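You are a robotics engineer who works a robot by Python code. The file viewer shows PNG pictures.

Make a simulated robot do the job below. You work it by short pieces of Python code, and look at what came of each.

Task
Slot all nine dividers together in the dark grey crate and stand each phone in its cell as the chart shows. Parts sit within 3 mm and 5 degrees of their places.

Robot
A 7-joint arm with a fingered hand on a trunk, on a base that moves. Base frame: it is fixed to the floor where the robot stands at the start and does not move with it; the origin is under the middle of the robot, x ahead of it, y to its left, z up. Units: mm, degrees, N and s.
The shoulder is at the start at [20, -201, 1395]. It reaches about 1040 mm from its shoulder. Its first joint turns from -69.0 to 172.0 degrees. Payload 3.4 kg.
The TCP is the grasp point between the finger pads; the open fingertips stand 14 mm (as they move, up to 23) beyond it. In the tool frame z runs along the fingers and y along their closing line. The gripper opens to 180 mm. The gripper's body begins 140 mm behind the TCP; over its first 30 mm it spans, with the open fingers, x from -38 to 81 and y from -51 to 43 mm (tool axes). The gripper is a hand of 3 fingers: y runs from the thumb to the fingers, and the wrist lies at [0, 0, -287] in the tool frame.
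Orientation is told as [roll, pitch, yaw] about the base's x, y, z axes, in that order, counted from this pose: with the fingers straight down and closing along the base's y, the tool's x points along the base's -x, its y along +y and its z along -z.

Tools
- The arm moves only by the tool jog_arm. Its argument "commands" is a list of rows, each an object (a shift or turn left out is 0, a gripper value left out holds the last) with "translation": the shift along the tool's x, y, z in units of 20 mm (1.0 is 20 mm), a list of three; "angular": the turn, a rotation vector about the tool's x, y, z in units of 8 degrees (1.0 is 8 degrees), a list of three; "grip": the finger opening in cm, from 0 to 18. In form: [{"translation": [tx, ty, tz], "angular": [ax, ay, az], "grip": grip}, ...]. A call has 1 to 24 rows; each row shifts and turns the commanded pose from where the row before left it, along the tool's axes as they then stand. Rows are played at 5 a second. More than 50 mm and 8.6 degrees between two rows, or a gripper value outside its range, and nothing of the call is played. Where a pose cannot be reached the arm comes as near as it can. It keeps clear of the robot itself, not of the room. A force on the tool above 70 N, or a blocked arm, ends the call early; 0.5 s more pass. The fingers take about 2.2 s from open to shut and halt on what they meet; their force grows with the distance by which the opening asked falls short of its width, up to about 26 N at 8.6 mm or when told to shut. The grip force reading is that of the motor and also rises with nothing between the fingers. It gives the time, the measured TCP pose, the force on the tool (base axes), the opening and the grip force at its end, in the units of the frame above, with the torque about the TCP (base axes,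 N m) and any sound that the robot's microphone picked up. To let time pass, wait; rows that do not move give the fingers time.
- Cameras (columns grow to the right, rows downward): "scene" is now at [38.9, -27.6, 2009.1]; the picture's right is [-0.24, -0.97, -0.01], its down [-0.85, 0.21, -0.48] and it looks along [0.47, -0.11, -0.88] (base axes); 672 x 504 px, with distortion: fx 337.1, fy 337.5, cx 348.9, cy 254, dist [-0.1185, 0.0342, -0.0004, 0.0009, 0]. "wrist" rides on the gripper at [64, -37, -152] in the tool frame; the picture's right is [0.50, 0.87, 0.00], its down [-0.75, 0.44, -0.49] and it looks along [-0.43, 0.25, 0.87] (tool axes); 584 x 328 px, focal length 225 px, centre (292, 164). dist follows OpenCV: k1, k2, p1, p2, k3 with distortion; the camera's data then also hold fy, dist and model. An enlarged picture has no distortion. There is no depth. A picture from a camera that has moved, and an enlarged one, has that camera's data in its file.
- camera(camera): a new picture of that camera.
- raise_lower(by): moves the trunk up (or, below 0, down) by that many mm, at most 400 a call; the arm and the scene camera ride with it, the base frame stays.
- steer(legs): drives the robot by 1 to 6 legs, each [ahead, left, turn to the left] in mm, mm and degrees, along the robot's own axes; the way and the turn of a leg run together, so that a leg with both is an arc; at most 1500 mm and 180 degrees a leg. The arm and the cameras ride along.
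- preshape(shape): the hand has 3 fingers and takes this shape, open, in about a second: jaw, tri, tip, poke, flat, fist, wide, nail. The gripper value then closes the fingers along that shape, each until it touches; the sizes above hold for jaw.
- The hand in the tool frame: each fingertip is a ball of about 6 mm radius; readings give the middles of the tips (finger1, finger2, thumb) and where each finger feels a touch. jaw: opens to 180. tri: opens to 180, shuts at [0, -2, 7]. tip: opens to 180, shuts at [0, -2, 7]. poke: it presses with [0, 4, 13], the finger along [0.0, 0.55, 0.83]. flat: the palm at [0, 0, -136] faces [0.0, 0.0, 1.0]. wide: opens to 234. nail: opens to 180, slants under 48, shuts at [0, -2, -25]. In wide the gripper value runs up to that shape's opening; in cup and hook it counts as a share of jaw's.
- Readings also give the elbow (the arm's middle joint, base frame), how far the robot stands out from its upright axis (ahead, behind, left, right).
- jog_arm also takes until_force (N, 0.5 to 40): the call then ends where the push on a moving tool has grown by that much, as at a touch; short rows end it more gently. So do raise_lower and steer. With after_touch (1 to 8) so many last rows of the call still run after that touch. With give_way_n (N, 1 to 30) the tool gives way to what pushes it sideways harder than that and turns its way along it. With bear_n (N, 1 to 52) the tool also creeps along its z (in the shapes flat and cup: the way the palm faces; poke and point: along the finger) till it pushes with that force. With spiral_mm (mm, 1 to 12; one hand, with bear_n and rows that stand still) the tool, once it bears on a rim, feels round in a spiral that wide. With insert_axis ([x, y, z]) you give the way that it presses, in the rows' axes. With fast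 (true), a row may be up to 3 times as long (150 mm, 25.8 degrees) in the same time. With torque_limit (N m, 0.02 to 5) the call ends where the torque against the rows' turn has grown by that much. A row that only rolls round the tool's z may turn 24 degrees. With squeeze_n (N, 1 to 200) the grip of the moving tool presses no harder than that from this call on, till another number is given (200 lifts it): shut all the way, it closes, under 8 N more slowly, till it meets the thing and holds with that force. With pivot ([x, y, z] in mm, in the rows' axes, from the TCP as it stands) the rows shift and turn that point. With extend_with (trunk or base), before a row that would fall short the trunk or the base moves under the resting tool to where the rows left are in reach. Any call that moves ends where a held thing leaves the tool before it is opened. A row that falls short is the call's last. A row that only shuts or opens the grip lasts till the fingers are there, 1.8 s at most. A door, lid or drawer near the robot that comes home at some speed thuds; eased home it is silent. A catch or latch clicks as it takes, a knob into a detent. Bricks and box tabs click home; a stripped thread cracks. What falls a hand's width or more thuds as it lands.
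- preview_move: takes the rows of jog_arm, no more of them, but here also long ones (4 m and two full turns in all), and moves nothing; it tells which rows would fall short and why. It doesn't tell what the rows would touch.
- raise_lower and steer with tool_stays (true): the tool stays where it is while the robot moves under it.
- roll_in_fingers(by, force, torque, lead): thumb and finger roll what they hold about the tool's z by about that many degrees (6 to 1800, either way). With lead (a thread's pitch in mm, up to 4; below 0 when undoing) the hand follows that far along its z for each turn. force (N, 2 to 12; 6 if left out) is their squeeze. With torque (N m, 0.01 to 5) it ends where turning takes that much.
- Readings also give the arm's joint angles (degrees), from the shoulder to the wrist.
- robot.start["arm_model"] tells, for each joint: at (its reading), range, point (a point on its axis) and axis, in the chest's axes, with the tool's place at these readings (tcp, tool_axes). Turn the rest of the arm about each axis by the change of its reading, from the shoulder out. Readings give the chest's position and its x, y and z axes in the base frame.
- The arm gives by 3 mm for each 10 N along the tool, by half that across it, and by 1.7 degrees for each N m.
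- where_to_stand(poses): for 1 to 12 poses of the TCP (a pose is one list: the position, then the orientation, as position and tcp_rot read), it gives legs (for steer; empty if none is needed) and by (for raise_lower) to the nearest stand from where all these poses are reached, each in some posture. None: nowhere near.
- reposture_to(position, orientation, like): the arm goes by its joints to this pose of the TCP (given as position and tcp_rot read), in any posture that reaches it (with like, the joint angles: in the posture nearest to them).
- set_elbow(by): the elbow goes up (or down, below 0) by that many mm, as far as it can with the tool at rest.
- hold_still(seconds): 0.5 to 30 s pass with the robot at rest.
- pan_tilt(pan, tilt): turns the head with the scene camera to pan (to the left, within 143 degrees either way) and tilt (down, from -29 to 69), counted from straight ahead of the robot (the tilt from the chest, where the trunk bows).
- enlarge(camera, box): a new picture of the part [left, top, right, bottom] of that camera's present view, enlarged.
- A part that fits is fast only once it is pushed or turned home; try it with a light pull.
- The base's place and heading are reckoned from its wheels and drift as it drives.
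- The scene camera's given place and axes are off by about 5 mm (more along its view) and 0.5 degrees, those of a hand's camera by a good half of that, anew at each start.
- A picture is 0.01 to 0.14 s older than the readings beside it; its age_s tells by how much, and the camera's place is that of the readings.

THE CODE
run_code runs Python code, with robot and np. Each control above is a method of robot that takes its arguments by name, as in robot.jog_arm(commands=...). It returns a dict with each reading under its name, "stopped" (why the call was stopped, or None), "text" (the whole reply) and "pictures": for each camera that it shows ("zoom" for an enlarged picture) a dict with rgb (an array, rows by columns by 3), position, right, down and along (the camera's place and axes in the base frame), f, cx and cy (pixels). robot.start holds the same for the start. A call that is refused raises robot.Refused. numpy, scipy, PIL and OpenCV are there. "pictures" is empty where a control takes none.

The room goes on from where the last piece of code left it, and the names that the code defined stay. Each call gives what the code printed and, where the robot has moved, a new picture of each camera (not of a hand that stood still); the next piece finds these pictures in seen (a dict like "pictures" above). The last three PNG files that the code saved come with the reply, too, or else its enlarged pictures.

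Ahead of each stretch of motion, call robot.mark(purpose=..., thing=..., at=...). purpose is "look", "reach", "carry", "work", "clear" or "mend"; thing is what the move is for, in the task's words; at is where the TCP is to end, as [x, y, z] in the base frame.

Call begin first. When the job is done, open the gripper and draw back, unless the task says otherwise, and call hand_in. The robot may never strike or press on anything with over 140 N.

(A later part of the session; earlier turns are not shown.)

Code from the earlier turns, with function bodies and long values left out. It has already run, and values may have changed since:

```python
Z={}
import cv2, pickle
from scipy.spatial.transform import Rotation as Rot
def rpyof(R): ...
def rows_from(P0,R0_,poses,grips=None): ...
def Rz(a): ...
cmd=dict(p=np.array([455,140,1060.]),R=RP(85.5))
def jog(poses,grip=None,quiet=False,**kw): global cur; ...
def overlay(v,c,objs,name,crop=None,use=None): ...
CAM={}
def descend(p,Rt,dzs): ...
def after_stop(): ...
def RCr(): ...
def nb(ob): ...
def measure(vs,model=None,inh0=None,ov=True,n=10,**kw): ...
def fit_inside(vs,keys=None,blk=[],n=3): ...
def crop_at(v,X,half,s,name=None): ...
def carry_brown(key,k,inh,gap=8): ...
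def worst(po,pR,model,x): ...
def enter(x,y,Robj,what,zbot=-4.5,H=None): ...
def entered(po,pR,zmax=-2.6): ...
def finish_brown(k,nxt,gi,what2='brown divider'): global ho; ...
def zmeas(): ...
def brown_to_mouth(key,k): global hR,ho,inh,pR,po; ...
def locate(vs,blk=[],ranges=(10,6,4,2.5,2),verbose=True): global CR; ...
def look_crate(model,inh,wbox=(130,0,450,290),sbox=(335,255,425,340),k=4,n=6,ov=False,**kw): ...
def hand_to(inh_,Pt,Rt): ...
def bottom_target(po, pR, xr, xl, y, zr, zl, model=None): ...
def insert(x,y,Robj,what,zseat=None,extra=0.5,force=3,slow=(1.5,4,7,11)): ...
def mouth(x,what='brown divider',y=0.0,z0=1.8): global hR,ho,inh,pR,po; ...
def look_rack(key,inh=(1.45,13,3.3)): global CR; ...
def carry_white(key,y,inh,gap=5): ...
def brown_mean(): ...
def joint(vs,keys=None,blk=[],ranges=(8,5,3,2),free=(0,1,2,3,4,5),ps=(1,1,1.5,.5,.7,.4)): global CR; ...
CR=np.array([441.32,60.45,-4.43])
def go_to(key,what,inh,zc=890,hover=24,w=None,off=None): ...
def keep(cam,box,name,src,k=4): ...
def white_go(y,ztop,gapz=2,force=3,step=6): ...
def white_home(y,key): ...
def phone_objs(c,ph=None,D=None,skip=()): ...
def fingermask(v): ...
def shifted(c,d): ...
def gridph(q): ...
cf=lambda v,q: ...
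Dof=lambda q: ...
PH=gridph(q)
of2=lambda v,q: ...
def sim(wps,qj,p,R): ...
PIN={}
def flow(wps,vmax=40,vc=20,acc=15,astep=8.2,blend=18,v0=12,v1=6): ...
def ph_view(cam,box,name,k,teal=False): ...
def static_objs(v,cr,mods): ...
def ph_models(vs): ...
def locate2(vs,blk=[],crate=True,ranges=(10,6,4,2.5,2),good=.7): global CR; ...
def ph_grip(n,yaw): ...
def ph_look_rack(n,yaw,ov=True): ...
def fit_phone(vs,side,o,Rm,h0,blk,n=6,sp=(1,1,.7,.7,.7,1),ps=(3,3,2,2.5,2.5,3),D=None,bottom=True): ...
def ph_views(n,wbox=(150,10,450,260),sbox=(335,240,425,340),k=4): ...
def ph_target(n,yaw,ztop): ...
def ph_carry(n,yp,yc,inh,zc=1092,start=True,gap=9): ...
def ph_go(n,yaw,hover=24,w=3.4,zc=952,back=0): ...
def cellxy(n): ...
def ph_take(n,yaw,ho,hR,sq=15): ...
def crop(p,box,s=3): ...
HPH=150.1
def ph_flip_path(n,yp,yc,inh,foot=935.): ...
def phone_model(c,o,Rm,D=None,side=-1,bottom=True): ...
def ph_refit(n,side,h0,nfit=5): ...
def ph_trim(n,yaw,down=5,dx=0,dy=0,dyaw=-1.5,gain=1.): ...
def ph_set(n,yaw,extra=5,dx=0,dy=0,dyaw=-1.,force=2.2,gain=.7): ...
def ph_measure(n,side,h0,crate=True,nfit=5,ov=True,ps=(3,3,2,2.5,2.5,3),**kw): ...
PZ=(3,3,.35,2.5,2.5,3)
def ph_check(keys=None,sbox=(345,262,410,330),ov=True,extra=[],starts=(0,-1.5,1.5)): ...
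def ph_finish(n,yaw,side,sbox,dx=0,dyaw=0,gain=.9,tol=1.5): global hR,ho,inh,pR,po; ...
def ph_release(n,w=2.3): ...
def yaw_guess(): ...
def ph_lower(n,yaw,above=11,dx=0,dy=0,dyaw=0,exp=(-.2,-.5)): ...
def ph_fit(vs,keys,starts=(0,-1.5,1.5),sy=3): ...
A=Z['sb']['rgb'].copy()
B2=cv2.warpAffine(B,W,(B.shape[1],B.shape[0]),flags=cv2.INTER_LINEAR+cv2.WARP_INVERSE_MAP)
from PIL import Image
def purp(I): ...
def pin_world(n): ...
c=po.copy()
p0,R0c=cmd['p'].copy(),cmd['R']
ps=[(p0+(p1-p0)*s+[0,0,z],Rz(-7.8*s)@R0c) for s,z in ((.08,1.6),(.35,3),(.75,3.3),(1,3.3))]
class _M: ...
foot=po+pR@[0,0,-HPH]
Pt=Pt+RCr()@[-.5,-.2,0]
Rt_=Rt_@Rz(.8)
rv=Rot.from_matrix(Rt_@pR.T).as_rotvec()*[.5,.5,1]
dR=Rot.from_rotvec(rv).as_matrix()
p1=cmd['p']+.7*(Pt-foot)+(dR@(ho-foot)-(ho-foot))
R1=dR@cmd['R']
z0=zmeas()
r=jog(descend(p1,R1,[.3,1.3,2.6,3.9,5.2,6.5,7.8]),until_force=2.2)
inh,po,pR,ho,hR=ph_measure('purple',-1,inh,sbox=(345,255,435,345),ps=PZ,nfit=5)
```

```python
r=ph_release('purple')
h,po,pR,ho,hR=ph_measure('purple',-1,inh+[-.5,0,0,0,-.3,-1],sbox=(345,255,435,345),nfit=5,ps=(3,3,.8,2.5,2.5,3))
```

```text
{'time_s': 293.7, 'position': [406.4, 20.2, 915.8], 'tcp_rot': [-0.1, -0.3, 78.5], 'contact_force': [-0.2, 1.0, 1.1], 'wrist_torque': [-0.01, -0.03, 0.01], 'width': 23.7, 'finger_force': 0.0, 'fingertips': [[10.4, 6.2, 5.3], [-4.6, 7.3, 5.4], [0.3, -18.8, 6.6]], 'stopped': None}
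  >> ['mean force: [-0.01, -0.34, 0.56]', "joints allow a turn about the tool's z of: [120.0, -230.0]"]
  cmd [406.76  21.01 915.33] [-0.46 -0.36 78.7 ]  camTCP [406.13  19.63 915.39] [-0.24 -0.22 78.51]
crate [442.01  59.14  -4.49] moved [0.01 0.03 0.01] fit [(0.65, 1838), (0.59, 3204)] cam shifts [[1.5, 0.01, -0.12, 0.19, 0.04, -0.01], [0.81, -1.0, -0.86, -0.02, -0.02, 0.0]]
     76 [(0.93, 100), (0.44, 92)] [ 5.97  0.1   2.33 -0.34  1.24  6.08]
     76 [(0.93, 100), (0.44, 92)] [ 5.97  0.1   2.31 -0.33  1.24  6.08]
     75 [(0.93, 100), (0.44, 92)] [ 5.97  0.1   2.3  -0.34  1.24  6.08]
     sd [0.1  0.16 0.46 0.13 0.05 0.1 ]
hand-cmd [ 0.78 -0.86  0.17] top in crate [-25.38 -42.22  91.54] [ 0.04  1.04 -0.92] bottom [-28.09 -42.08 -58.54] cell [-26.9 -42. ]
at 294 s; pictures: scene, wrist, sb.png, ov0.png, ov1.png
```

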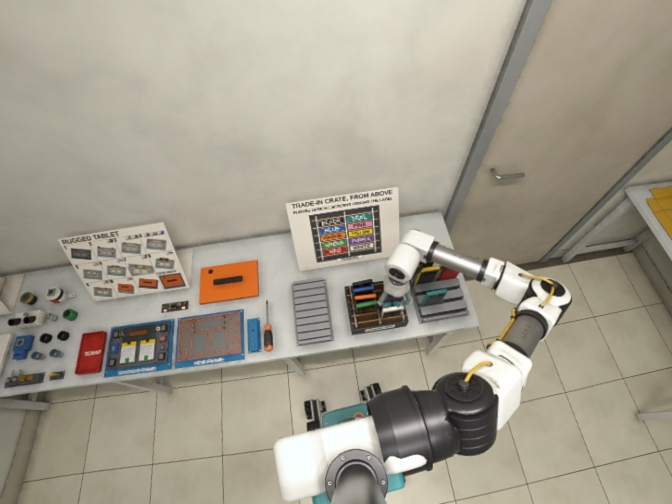

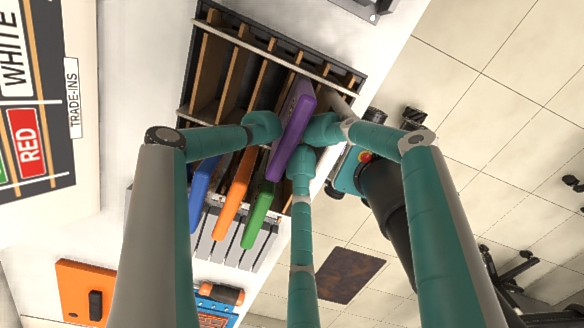

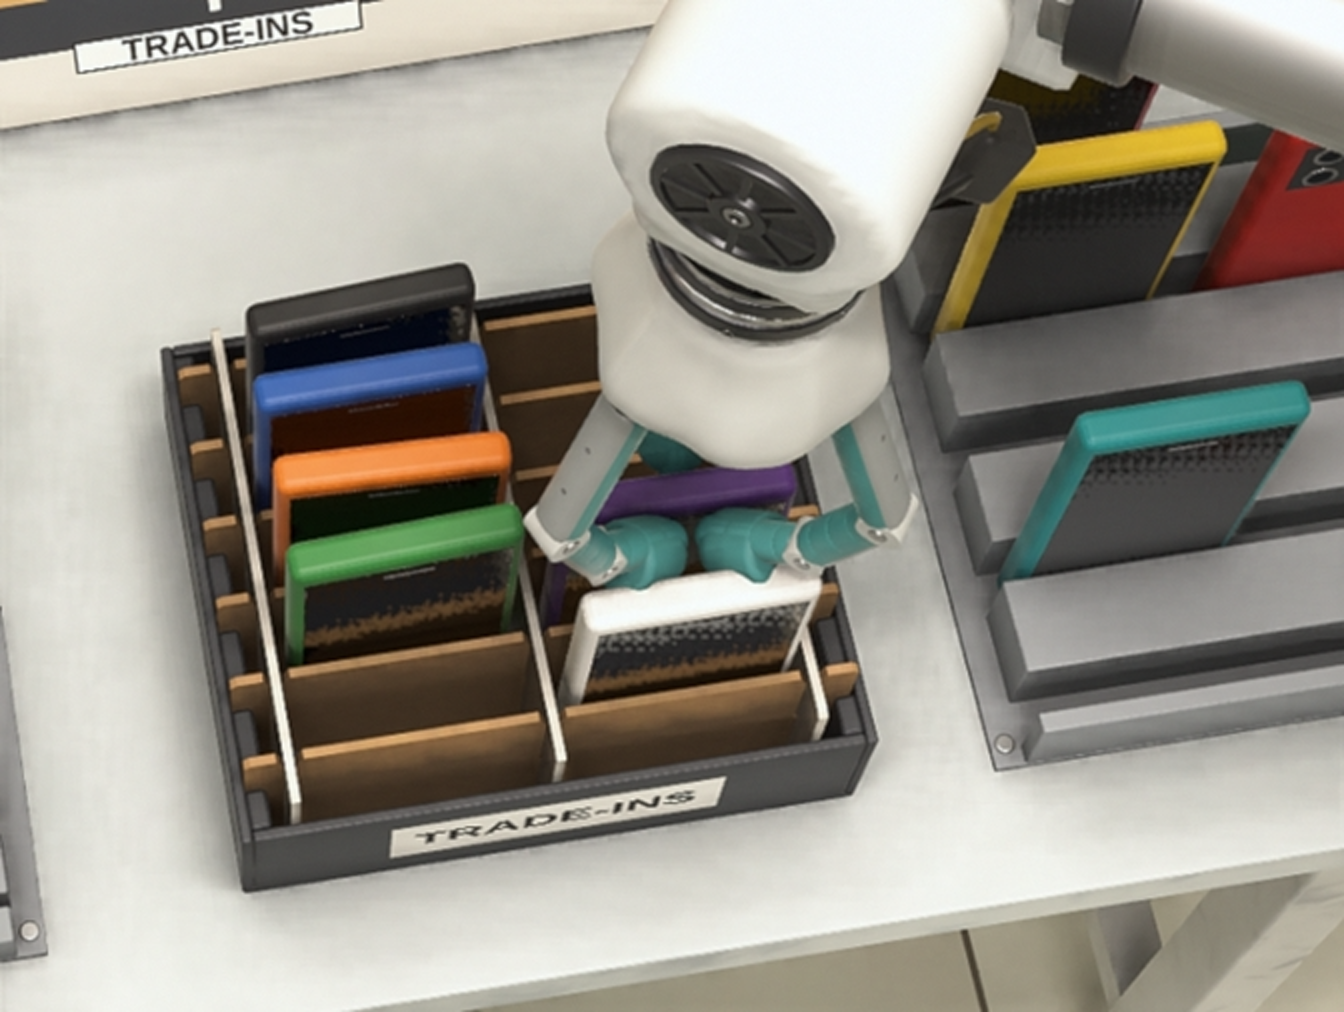

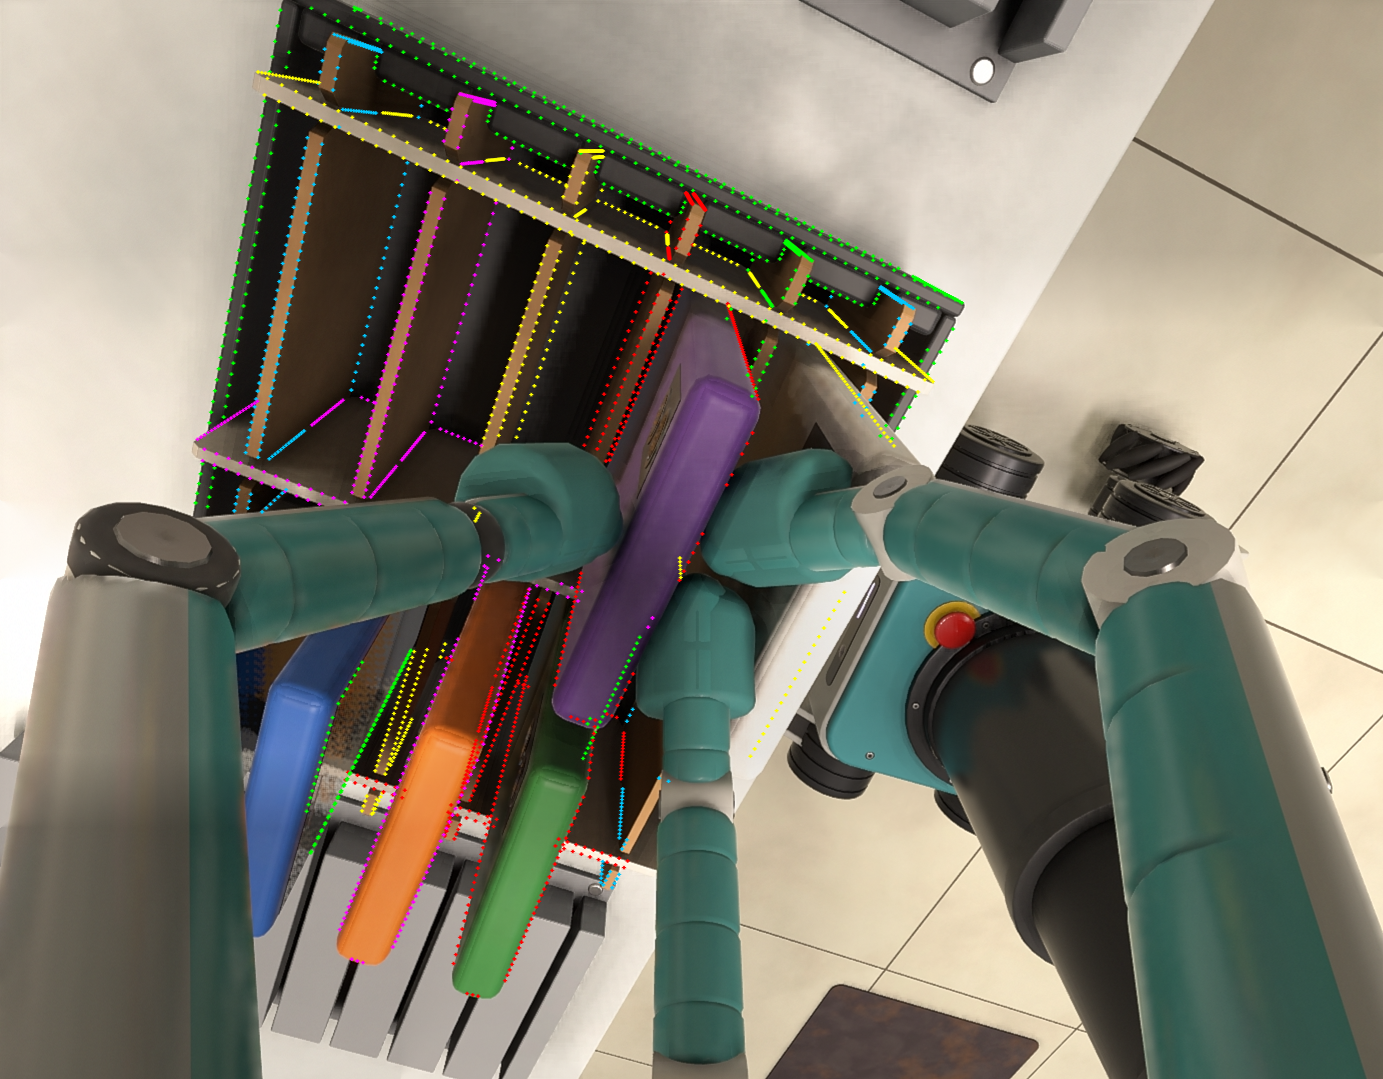

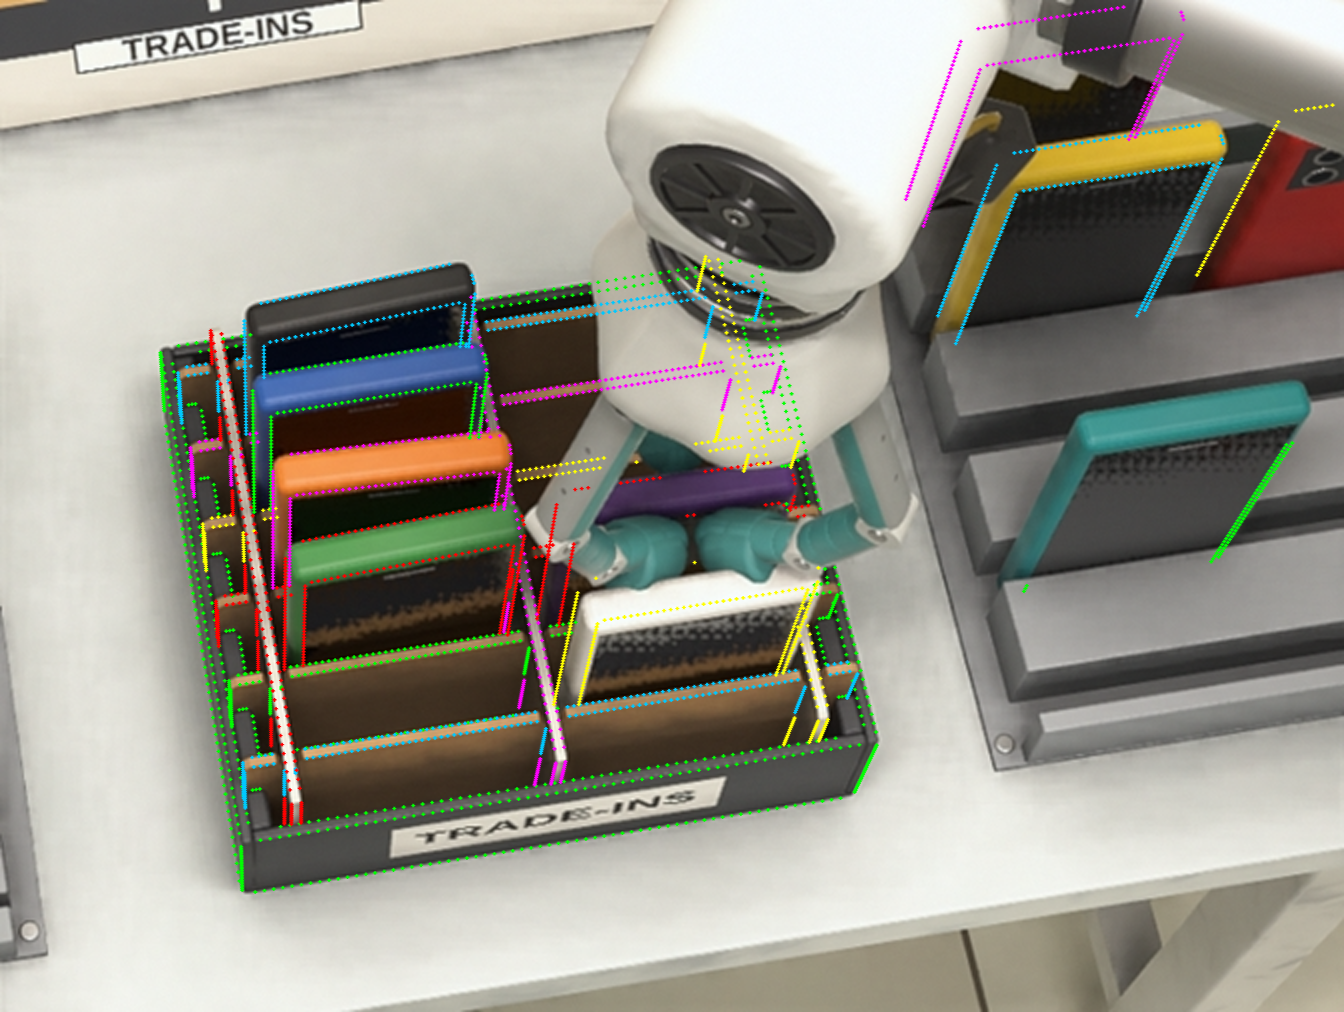

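```python
def align(A,B):
    ga=cv2.cvtColor(A,cv2.COLOR_RGB2GRAY).astype(np.float32);gb=cv2.cvtColor(B,cv2.COLOR_RGB2GRAY).astype(np.float32)
    m=np.zeros(ga.shape,np.uint8);m[260:900,150:510]=1;m[720:900,510:880]=1
    W=np.eye(2,3,dtype=np.float32);cc,W=cv2.findTransformECC(ga,gb,W,cv2.MOTION_TRANSLATION,(3,100,1e-6),m,5);print(cc,W[:,2])
    return cv2.warpAffine(B,W,(B.shape[1],B.shape[0]),flags=cv2.INTER_LINEAR+cv2.WARP_INVERSE_MAP)
C2=align(B2,Z['sb']['rgb'])
c=lambda I:cv2.resize(I[440:560,540:820],None,fx=4,fy=4,interpolation=cv2.INTER_CUBIC)
Image.fromarray(np.vstack([c(A),c(B2),c(C2)])).save('cmp.png')
def topedge(I,x):
    s=(I[440:530,x-2:x+3,2].astype(float)-I[440:530,x-2:x+3,1]).mean(1);k=np.argmax(s>s.max()*.5);return round(440+k-1+(s.max()*.5-s[k-1])/(s[k]-s[k-1]),1)
for x in (625,640,690,705,770,780):print(x,[topedge(I,x) for I in (A,B2,C2)])
```

```text
0.9936568020638642 [ 0.34 -2.07]
625 [np.float64(442.2), np.float64(482.8), np.float64(482.5)]
640 [np.float64(518.9), np.float64(480.3), np.float64(480.5)]
690 [np.float64(479.4), np.float64(472.2), np.float64(473.7)]
705 [np.float64(476.4), np.float64(469.8), np.float64(472.0)]
770 [np.float64(476.6), np.float64(459.6), np.float64(470.1)]
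780 [np.float64(476.4), np.float64(462.3), np.float64(468.1)]
at 294 s; pictures: cmp.png
```

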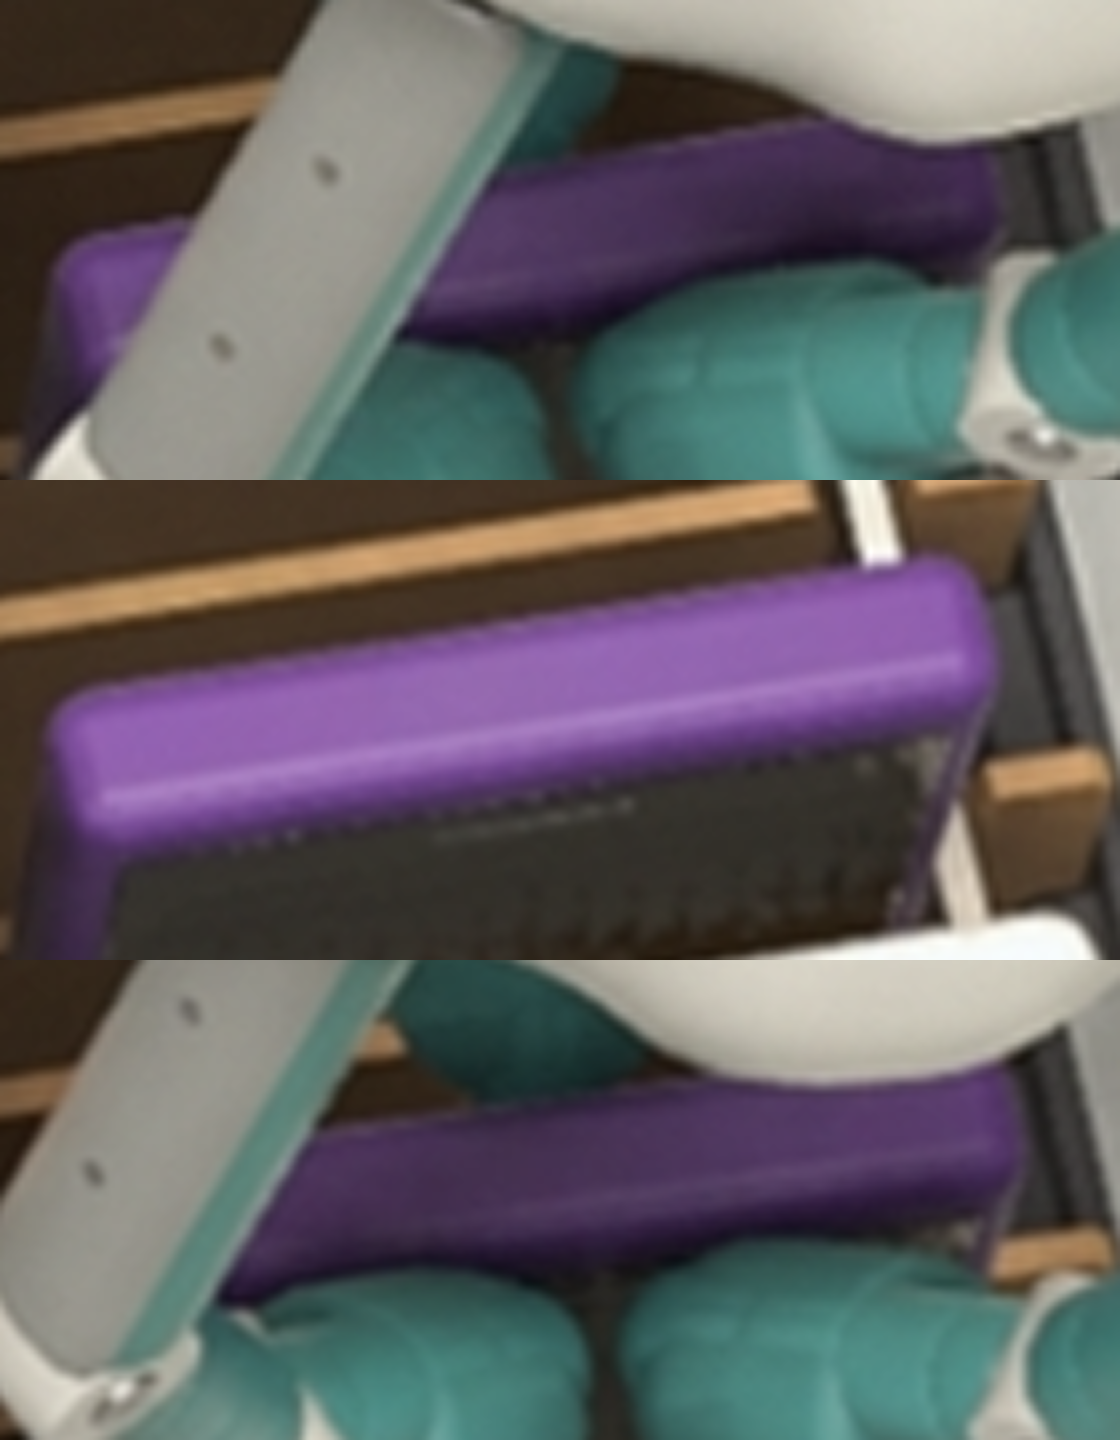

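```python
def ph_lift(n,h=(1.5,4,7.5,12,17,22)):
    p0,Rc0=cmd['p'].copy(),cmd['R']
    robot.mark(purpose='clear',thing=n+' phone',at=(p0+[0,0,h[-1]]).round(1).tolist())
    return jog([(p0+[0,0,d],Rc0) for d in h])
def ph_above(keys,sbox=(345,255,435,345),ov=True):
    ph_view('wrist',(150,10,450,260),'wa',4,teal=True);ph_view('scene',sbox,'sb',2,teal=('teal' in keys))
    mods=locate2(['wa','sb'])
    x=ph_fit(['wa'],keys,sy=3);y=ph_fit(['wa','sb'],keys,sy=3)
    if ov:
        sv={k:PIN[k].copy() for k in keys}
        for k in keys:PIN[k][[0,1,5]]=y[k]
        mods=ph_models(['wa','sb'])
        overlay('wa',CAM['wa'],static_objs('wa',CR,mods),'ov0');overlay('sb',CAM['sb'],static_objs('sb',CR,mods),'ov1')
    return y
PIN['purple']=np.array([-25.3,-42.4,93.3,0,0,-.9])
r=ph_lift('purple')
y=ph_above(['purple'])
```

```text
{'time_s': 295.5, 'position': [404.6, 19.7, 936.2], 'tcp_rot': [-0.2, -0.3, 78.5], 'contact_force': [0.7, -0.2, -0.4], 'wrist_torque': [0.0, -0.02, 0.0], 'width': 22.6, 'finger_force': 0.1, 'fingertips': [[14.3, 8.5, 7.4], [-14.0, 9.2, 7.3], [0.5, -17.1, 6.8]], 'stopped': None}
  >> ["joints allow a turn about the tool's z of: [130.0, -230.0]"]
  cmd [406.76  21.01 937.33] [-0.46 -0.36 78.7 ]  camTCP [404.91  19.06 938.17] [-0.25 -0.3  78.43]
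crate [442.07  59.08  -4.51] moved [ 0.06 -0.06 -0.02] fit [(0.68, 1968), (0.61, 3309)] cam shifts [[1.82, -0.13, -1.62, 0.06, 0.04, 0.04], [0.89, -1.14, -0.98, -0.01, -0.02, -0.0]]
purple off centre [-1.08 -0.4 ] yaw -0.73 [(33, -1.1), (33, -1.1), (-9, 2.9)]
purple off centre [-0.9  -0.42] yaw -1.0 [(54, -0.9), (54, -0.9), (4, 4.3)]
at 295 s; pictures: scene, wrist, sb.png, ov0.png, ov1.png
```

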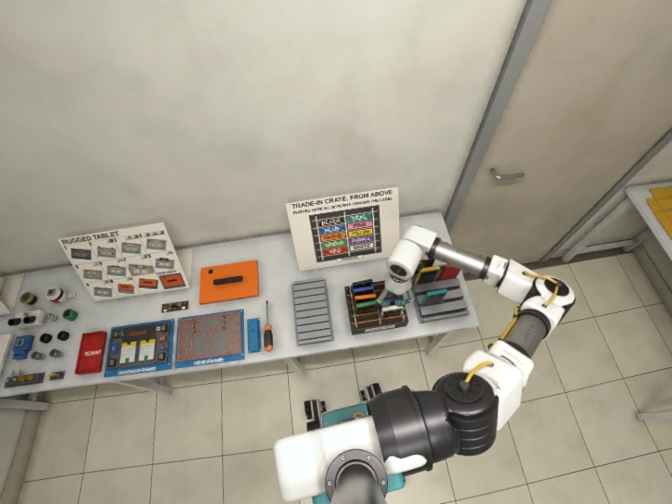

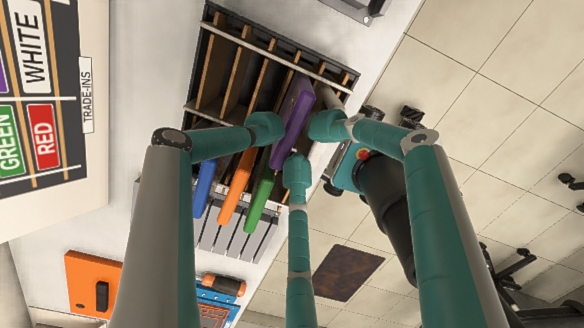

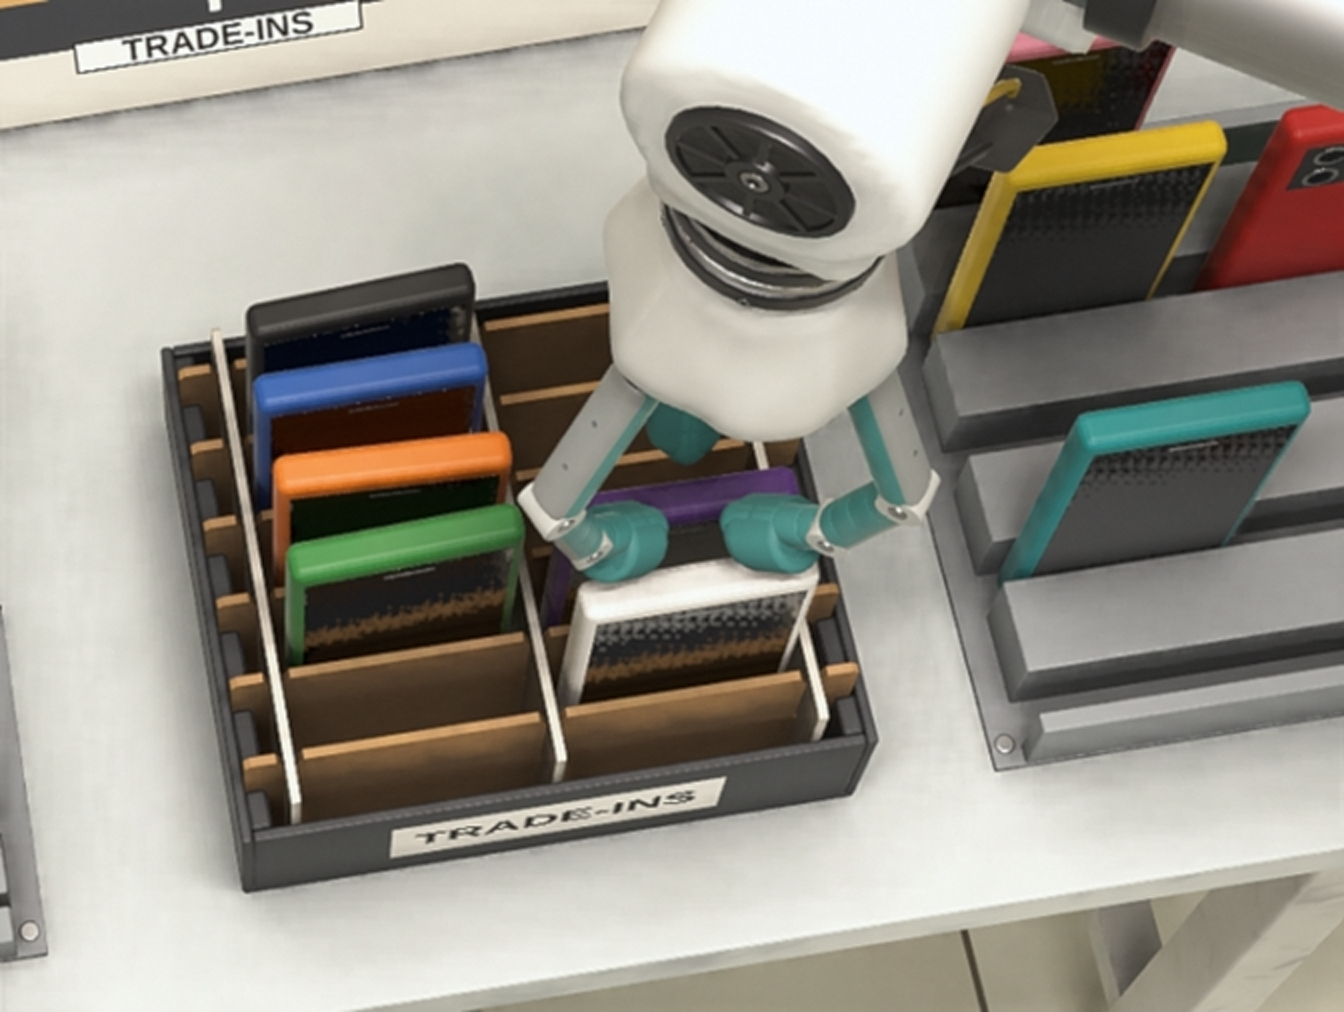

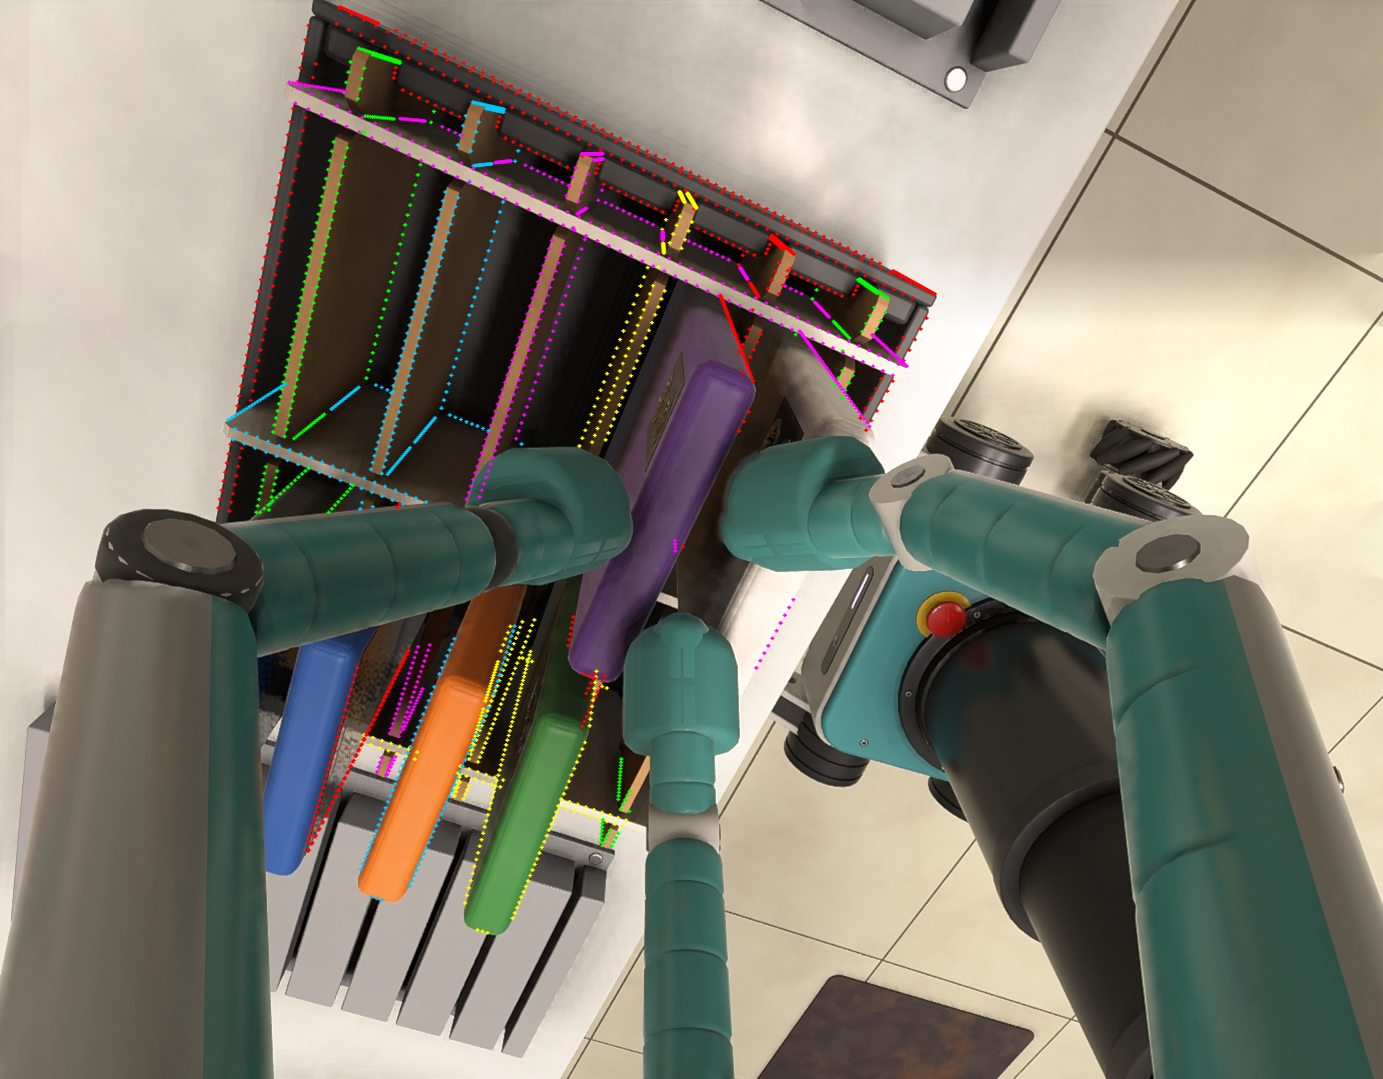

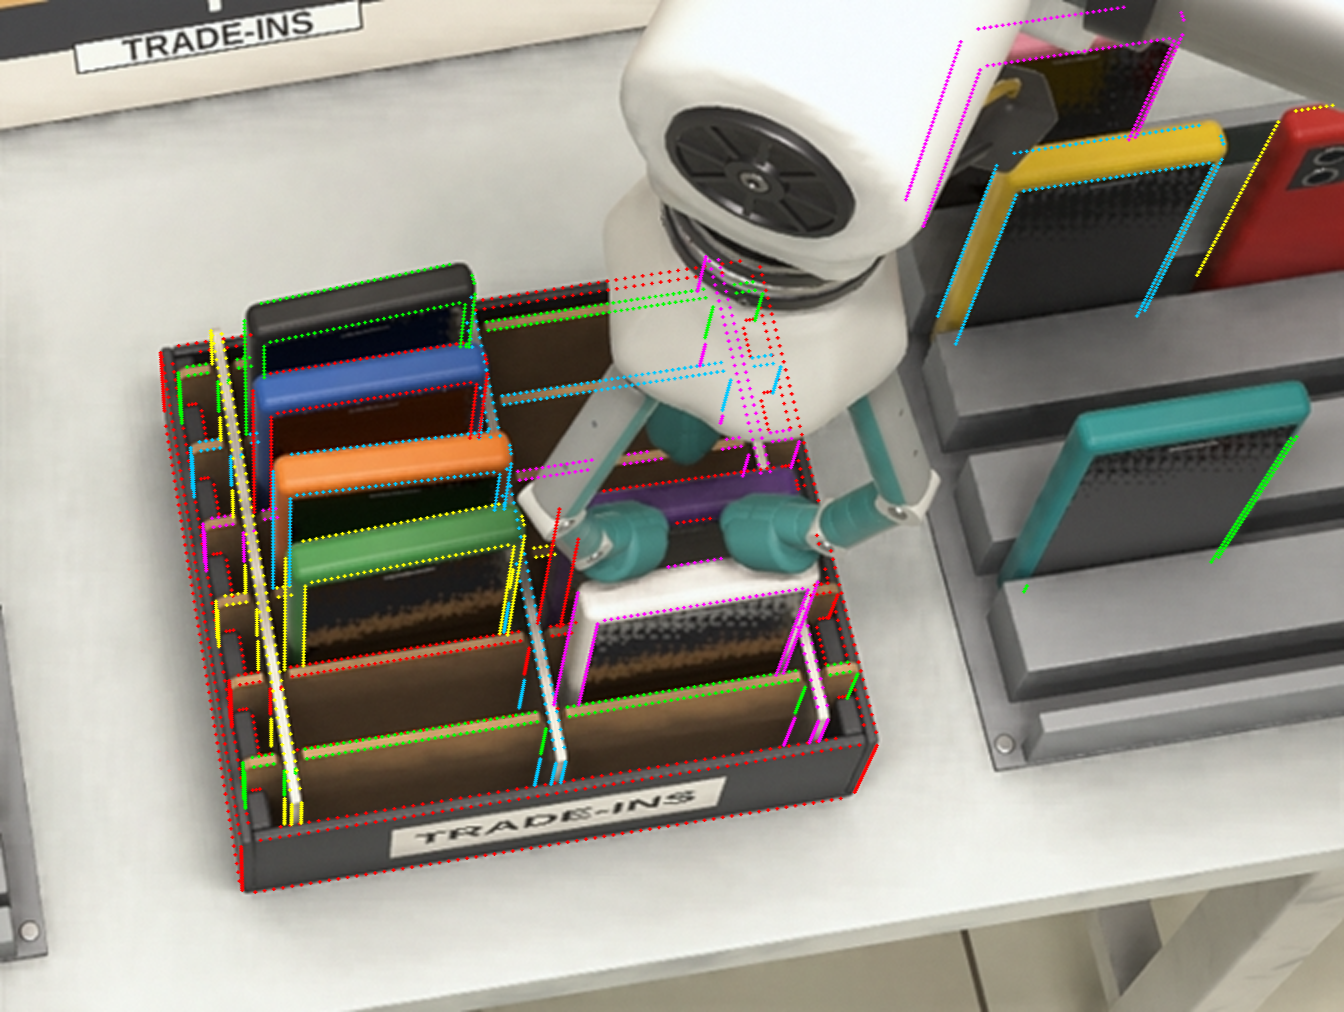

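```python
PIN['purple']=np.array([-27.85,-42.4,93.3,0,0,-.9])
def ph_go2(n,yaw,hover=24,w=3.4,zc=952):
    g,Rg=ph_grip(n,yaw);g=g-[0,.3,.8];p0,R0c=cmd['p'].copy(),cmd['R']
    robot.mark(purpose='reach',thing=n+' phone',at=g.round(1).tolist())
    ps=flow([(np.r_[p0[:2],zc],R0c,16),(np.r_[g[:2],zc+2],Rg,18),(g+[0,0,hover],Rg)],blend=12,v0=8)
    gr=[w if i>0 else None for i in range(len(ps))]
    t=robot.preview_move(commands=rows_from(cmd['p'],cmd['R'],ps[:24]))['text'].split('\n')[0];print(len(ps),t)
    if 'every row' in t: return jog(ps,grip=gr)
r=ph_go2('yellow',85.5)
ho,hR=ph_look_rack('yellow',85.5)
PINb={k:v.copy() for k,v in PIN.items()}
ph_check(keys=['white','purple'],sbox=(345,265,412,335))
```

```text
8 every row is in reach
{'time_s': 297.7, 'position': [483.3, -153.4, 938.8], 'tcp_rot': [0.2, -0.2, 85.3], 'contact_force': [0.9, 0.3, -0.3], 'wrist_torque': [0.0, 0.01, -0.04], 'width': 34.8, 'finger_force': 0.1, 'fingertips': [[20.2, 11.1, 7.6], [-20.8, 11.5, 7.1], [0.7, -22.7, 6.7]], 'stopped': None}
  >> ["joints allow a turn about the tool's z of: [150.0, -190.0]"]
  cmd [ 484.41 -150.26  940.  ] [ 0.    0.   85.56]  camTCP [ 483.25 -152.63  940.29] [ 0.16 -0.16 85.32]
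crate [442.07  59.08  -4.51] moved [0. 0. 0.] fit [(0.78, 1687)] cam shifts [[-0.07, 2.29, -2.02, -0.05, -0.07, -0.01]]
hand-cmd [-1.05 -0.19 -1.82] to go [  1.05   0.49 -21.38] rot [-0.13 -0.08  0.25]
crate [441.15  59.97  -4.51] moved [-0.92  0.88  0.  ] fit [(0.69, 3132)] cam shifts [[0.17, -0.66, -0.29, 0.02, -0.0, -0.0]]
white off centre [-0.81 -0.52] yaw 0.28 [(79, np.float64(-0.8)), (78, np.float64(-0.8)), (78, np.float64(-0.8))]
purple off centre [-0.95 -0.27] yaw -0.71 [(41, np.float64(-0.9)), (40, np.float64(-0.9)), (40, np.float64(-0.9))]
at 298 s; pictures: scene, wrist, ov0.png, sc.png, ov1.png
```

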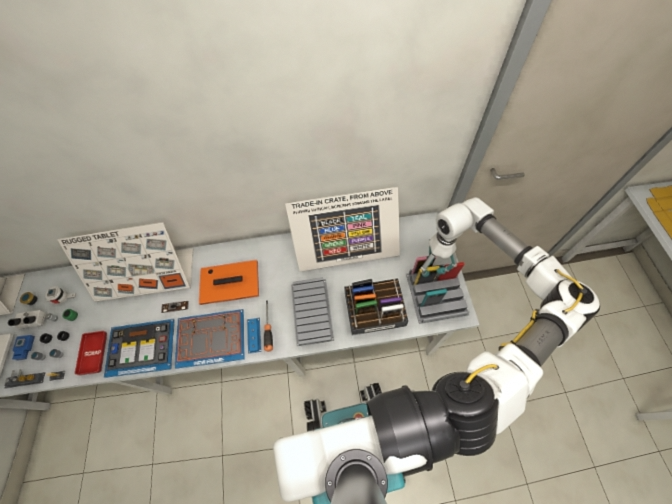

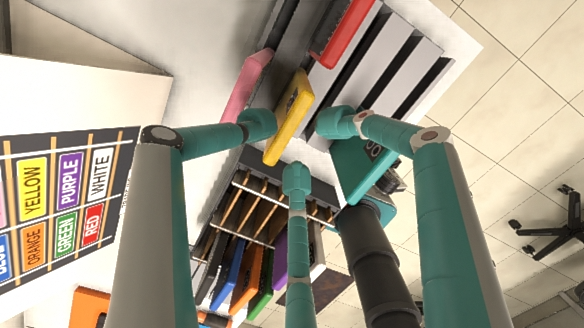

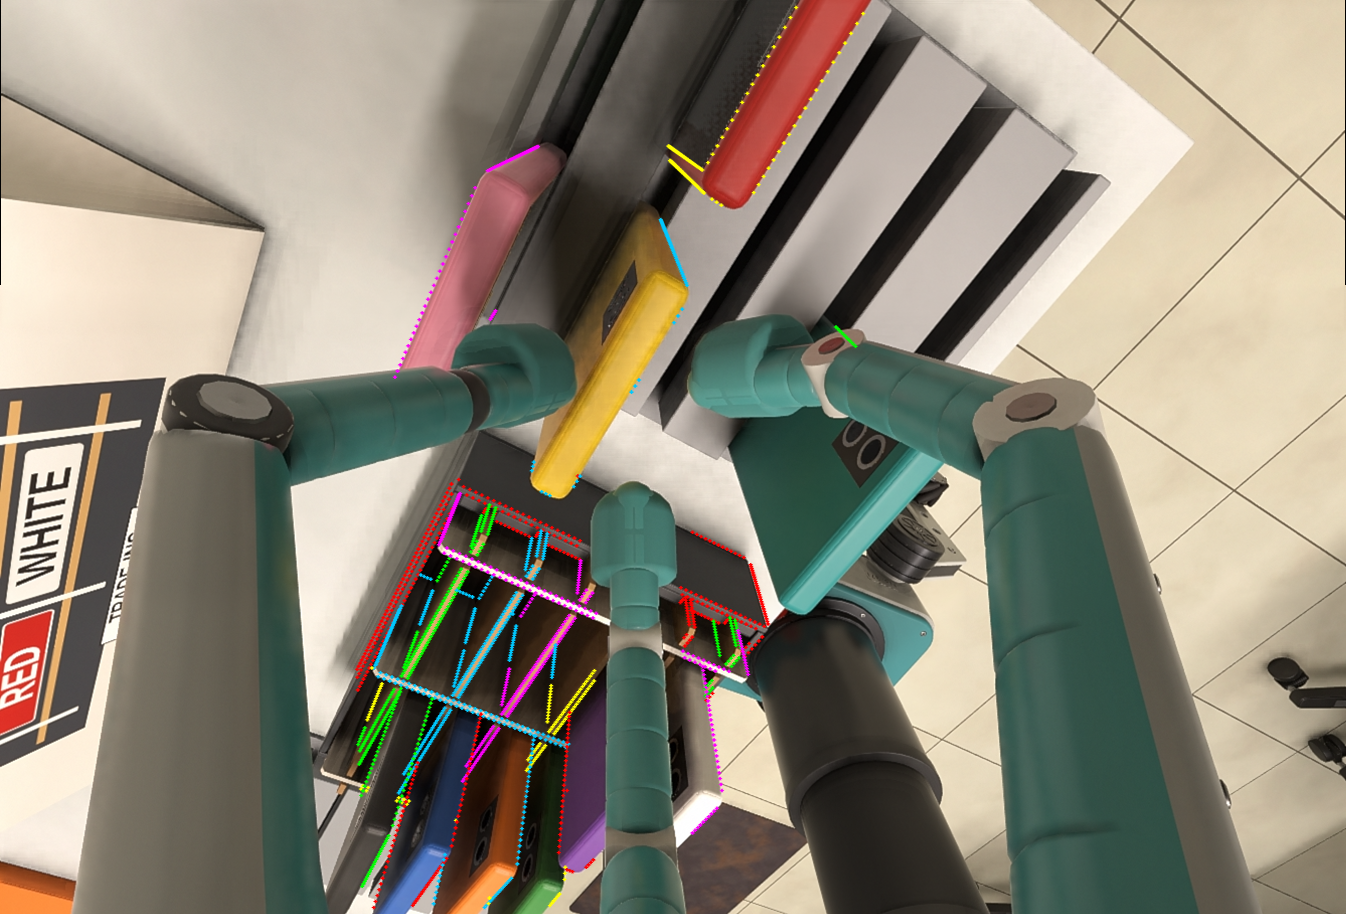

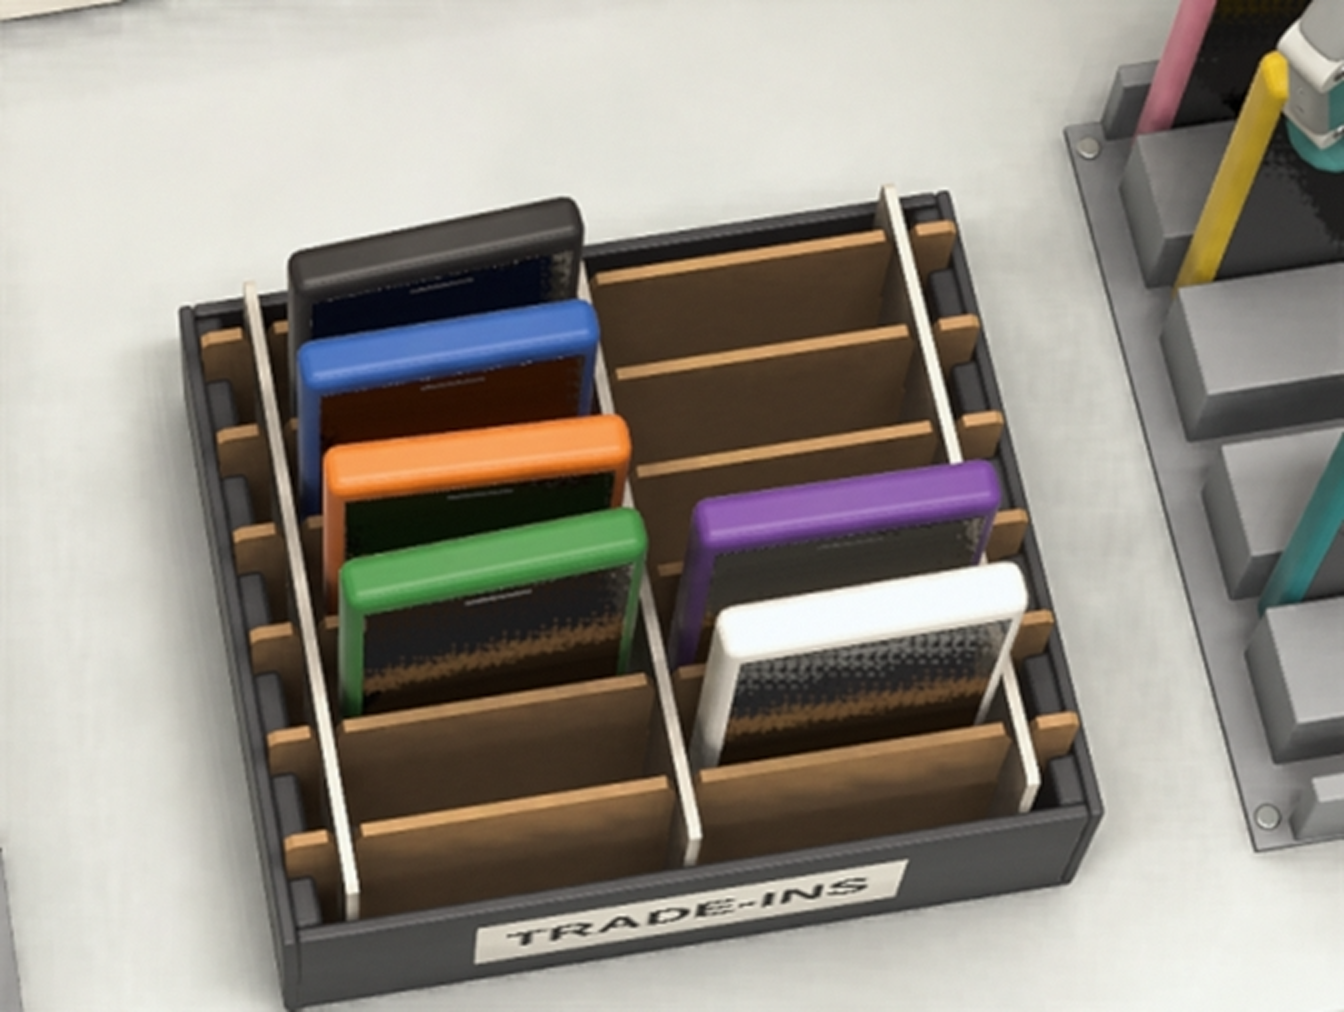

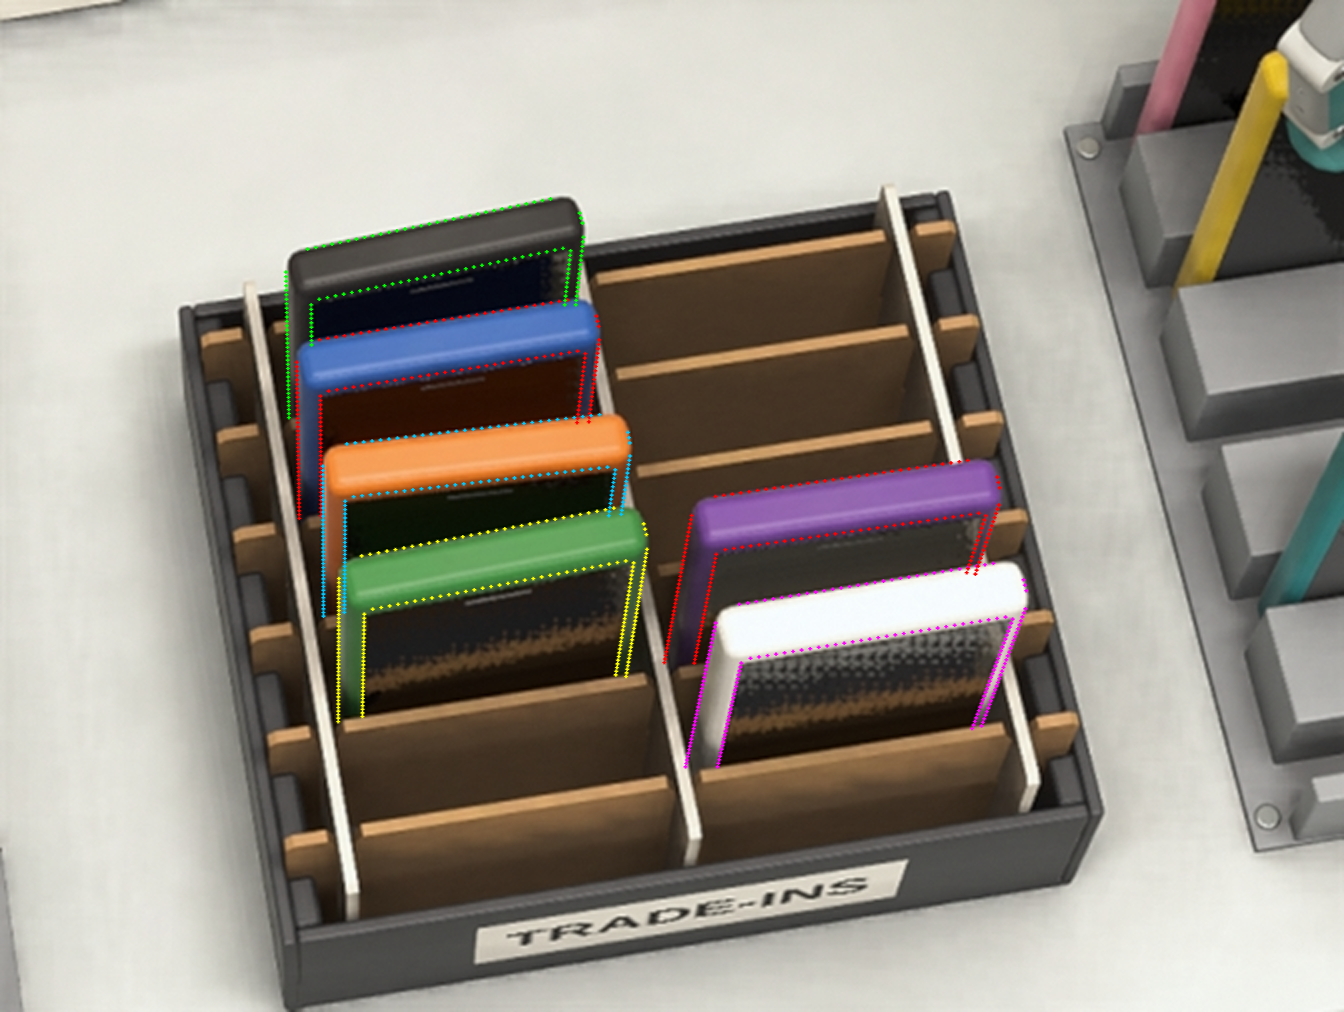

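```python
ho=ho+[0,0,.6]
ok=ph_take('yellow',85.5,ho,hR);print(ok)
if ok:
    pb=PH.pop('yellow')
    inh0,po,pR,ho,hR=ph_measure('yellow',-1,[5.6,0,1.6,0,0,yaw_guess()],crate=False,sbox=(400,235,490,315),nfit=3,ov=True)
```

```text
{'time_s': 299.1, 'position': [482.4, -153.0, 918.1], 'tcp_rot': [0.1, -0.2, 85.3], 'contact_force': [-0.4, -0.3, -0.6], 'wrist_torque': [0.01, 0.0, -0.01], 'width': 34.8, 'finger_force': 0.1, 'fingertips': [[20.2, 11.1, 7.6], [-20.8, 11.5, 7.1], [0.7, -22.7, 6.7]], 'stopped': None}
  >> ["joints allow a turn about the tool's z of: [150.0, -190.0]"]
  cmd [ 485.46 -149.77  918.02] [ 0.    0.   85.56]  camTCP [ 483.47 -154.01  918.61] [ 0.16 -0.18 85.39]
{'time_s': 301.6, 'position': [482.7, -153.1, 918.0], 'tcp_rot': [0.1, -0.2, 85.3], 'contact_force': [0.3, 0.3, 0.4], 'wrist_torque': [-0.03, 0.03, 0.02], 'width': 14.5, 'finger_force': 15.3, 'fingertips': [[4.5, 3.3, 5.0], [-2.1, 4.0, 7.2], [0.3, -15.7, 6.0]], 'stopped': None}
  >> ['mean force: [0.09, -0.04, 0.18]', 'touch: [-, [-1.1, 2.0, 5.9], [0.5, -13.7, 6.1]]', "joints allow a turn about the tool's z of: [150.0, -190.0]"]
  cmd [ 485.46 -149.77  918.02] [ 0.    0.   85.56]  camTCP [ 483.76 -154.1   918.52] [ 0.17 -0.19 85.38]
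True
crate [441.15  59.97  -4.51] moved [0. 0. 0.] fit [(0.79, 1455), (0.68, 815)] cam shifts [[0.05, 3.63, -0.34, -0.09, -0.01, 0.07], [0.14, -0.03, 0.45, -0.0, -0.0, -0.02]]
     115 [(0.88, 76), (0.73, 163)] [6.18 0.88 0.43 0.14 0.35 0.82]
     113 [(0.87, 76), (0.73, 162)] [6.2  0.86 0.49 0.14 0.36 0.83]
     112 [(0.87, 76), (0.72, 162)] [6.21 0.86 0.5  0.16 0.38 0.82]
     sd [0.11 0.12 0.3  0.22 0.29 0.09]
hand-cmd [-1.71 -0.97  0.06] top in crate [  65.22 -205.83   92.17] [0.24 0.51 0.78] bottom [  63.87 -205.23  -57.92] cell [ -0.1 -42. ]
at 302 s; pictures: scene, wrist, sb.png, ov0.png, ov1.png
```

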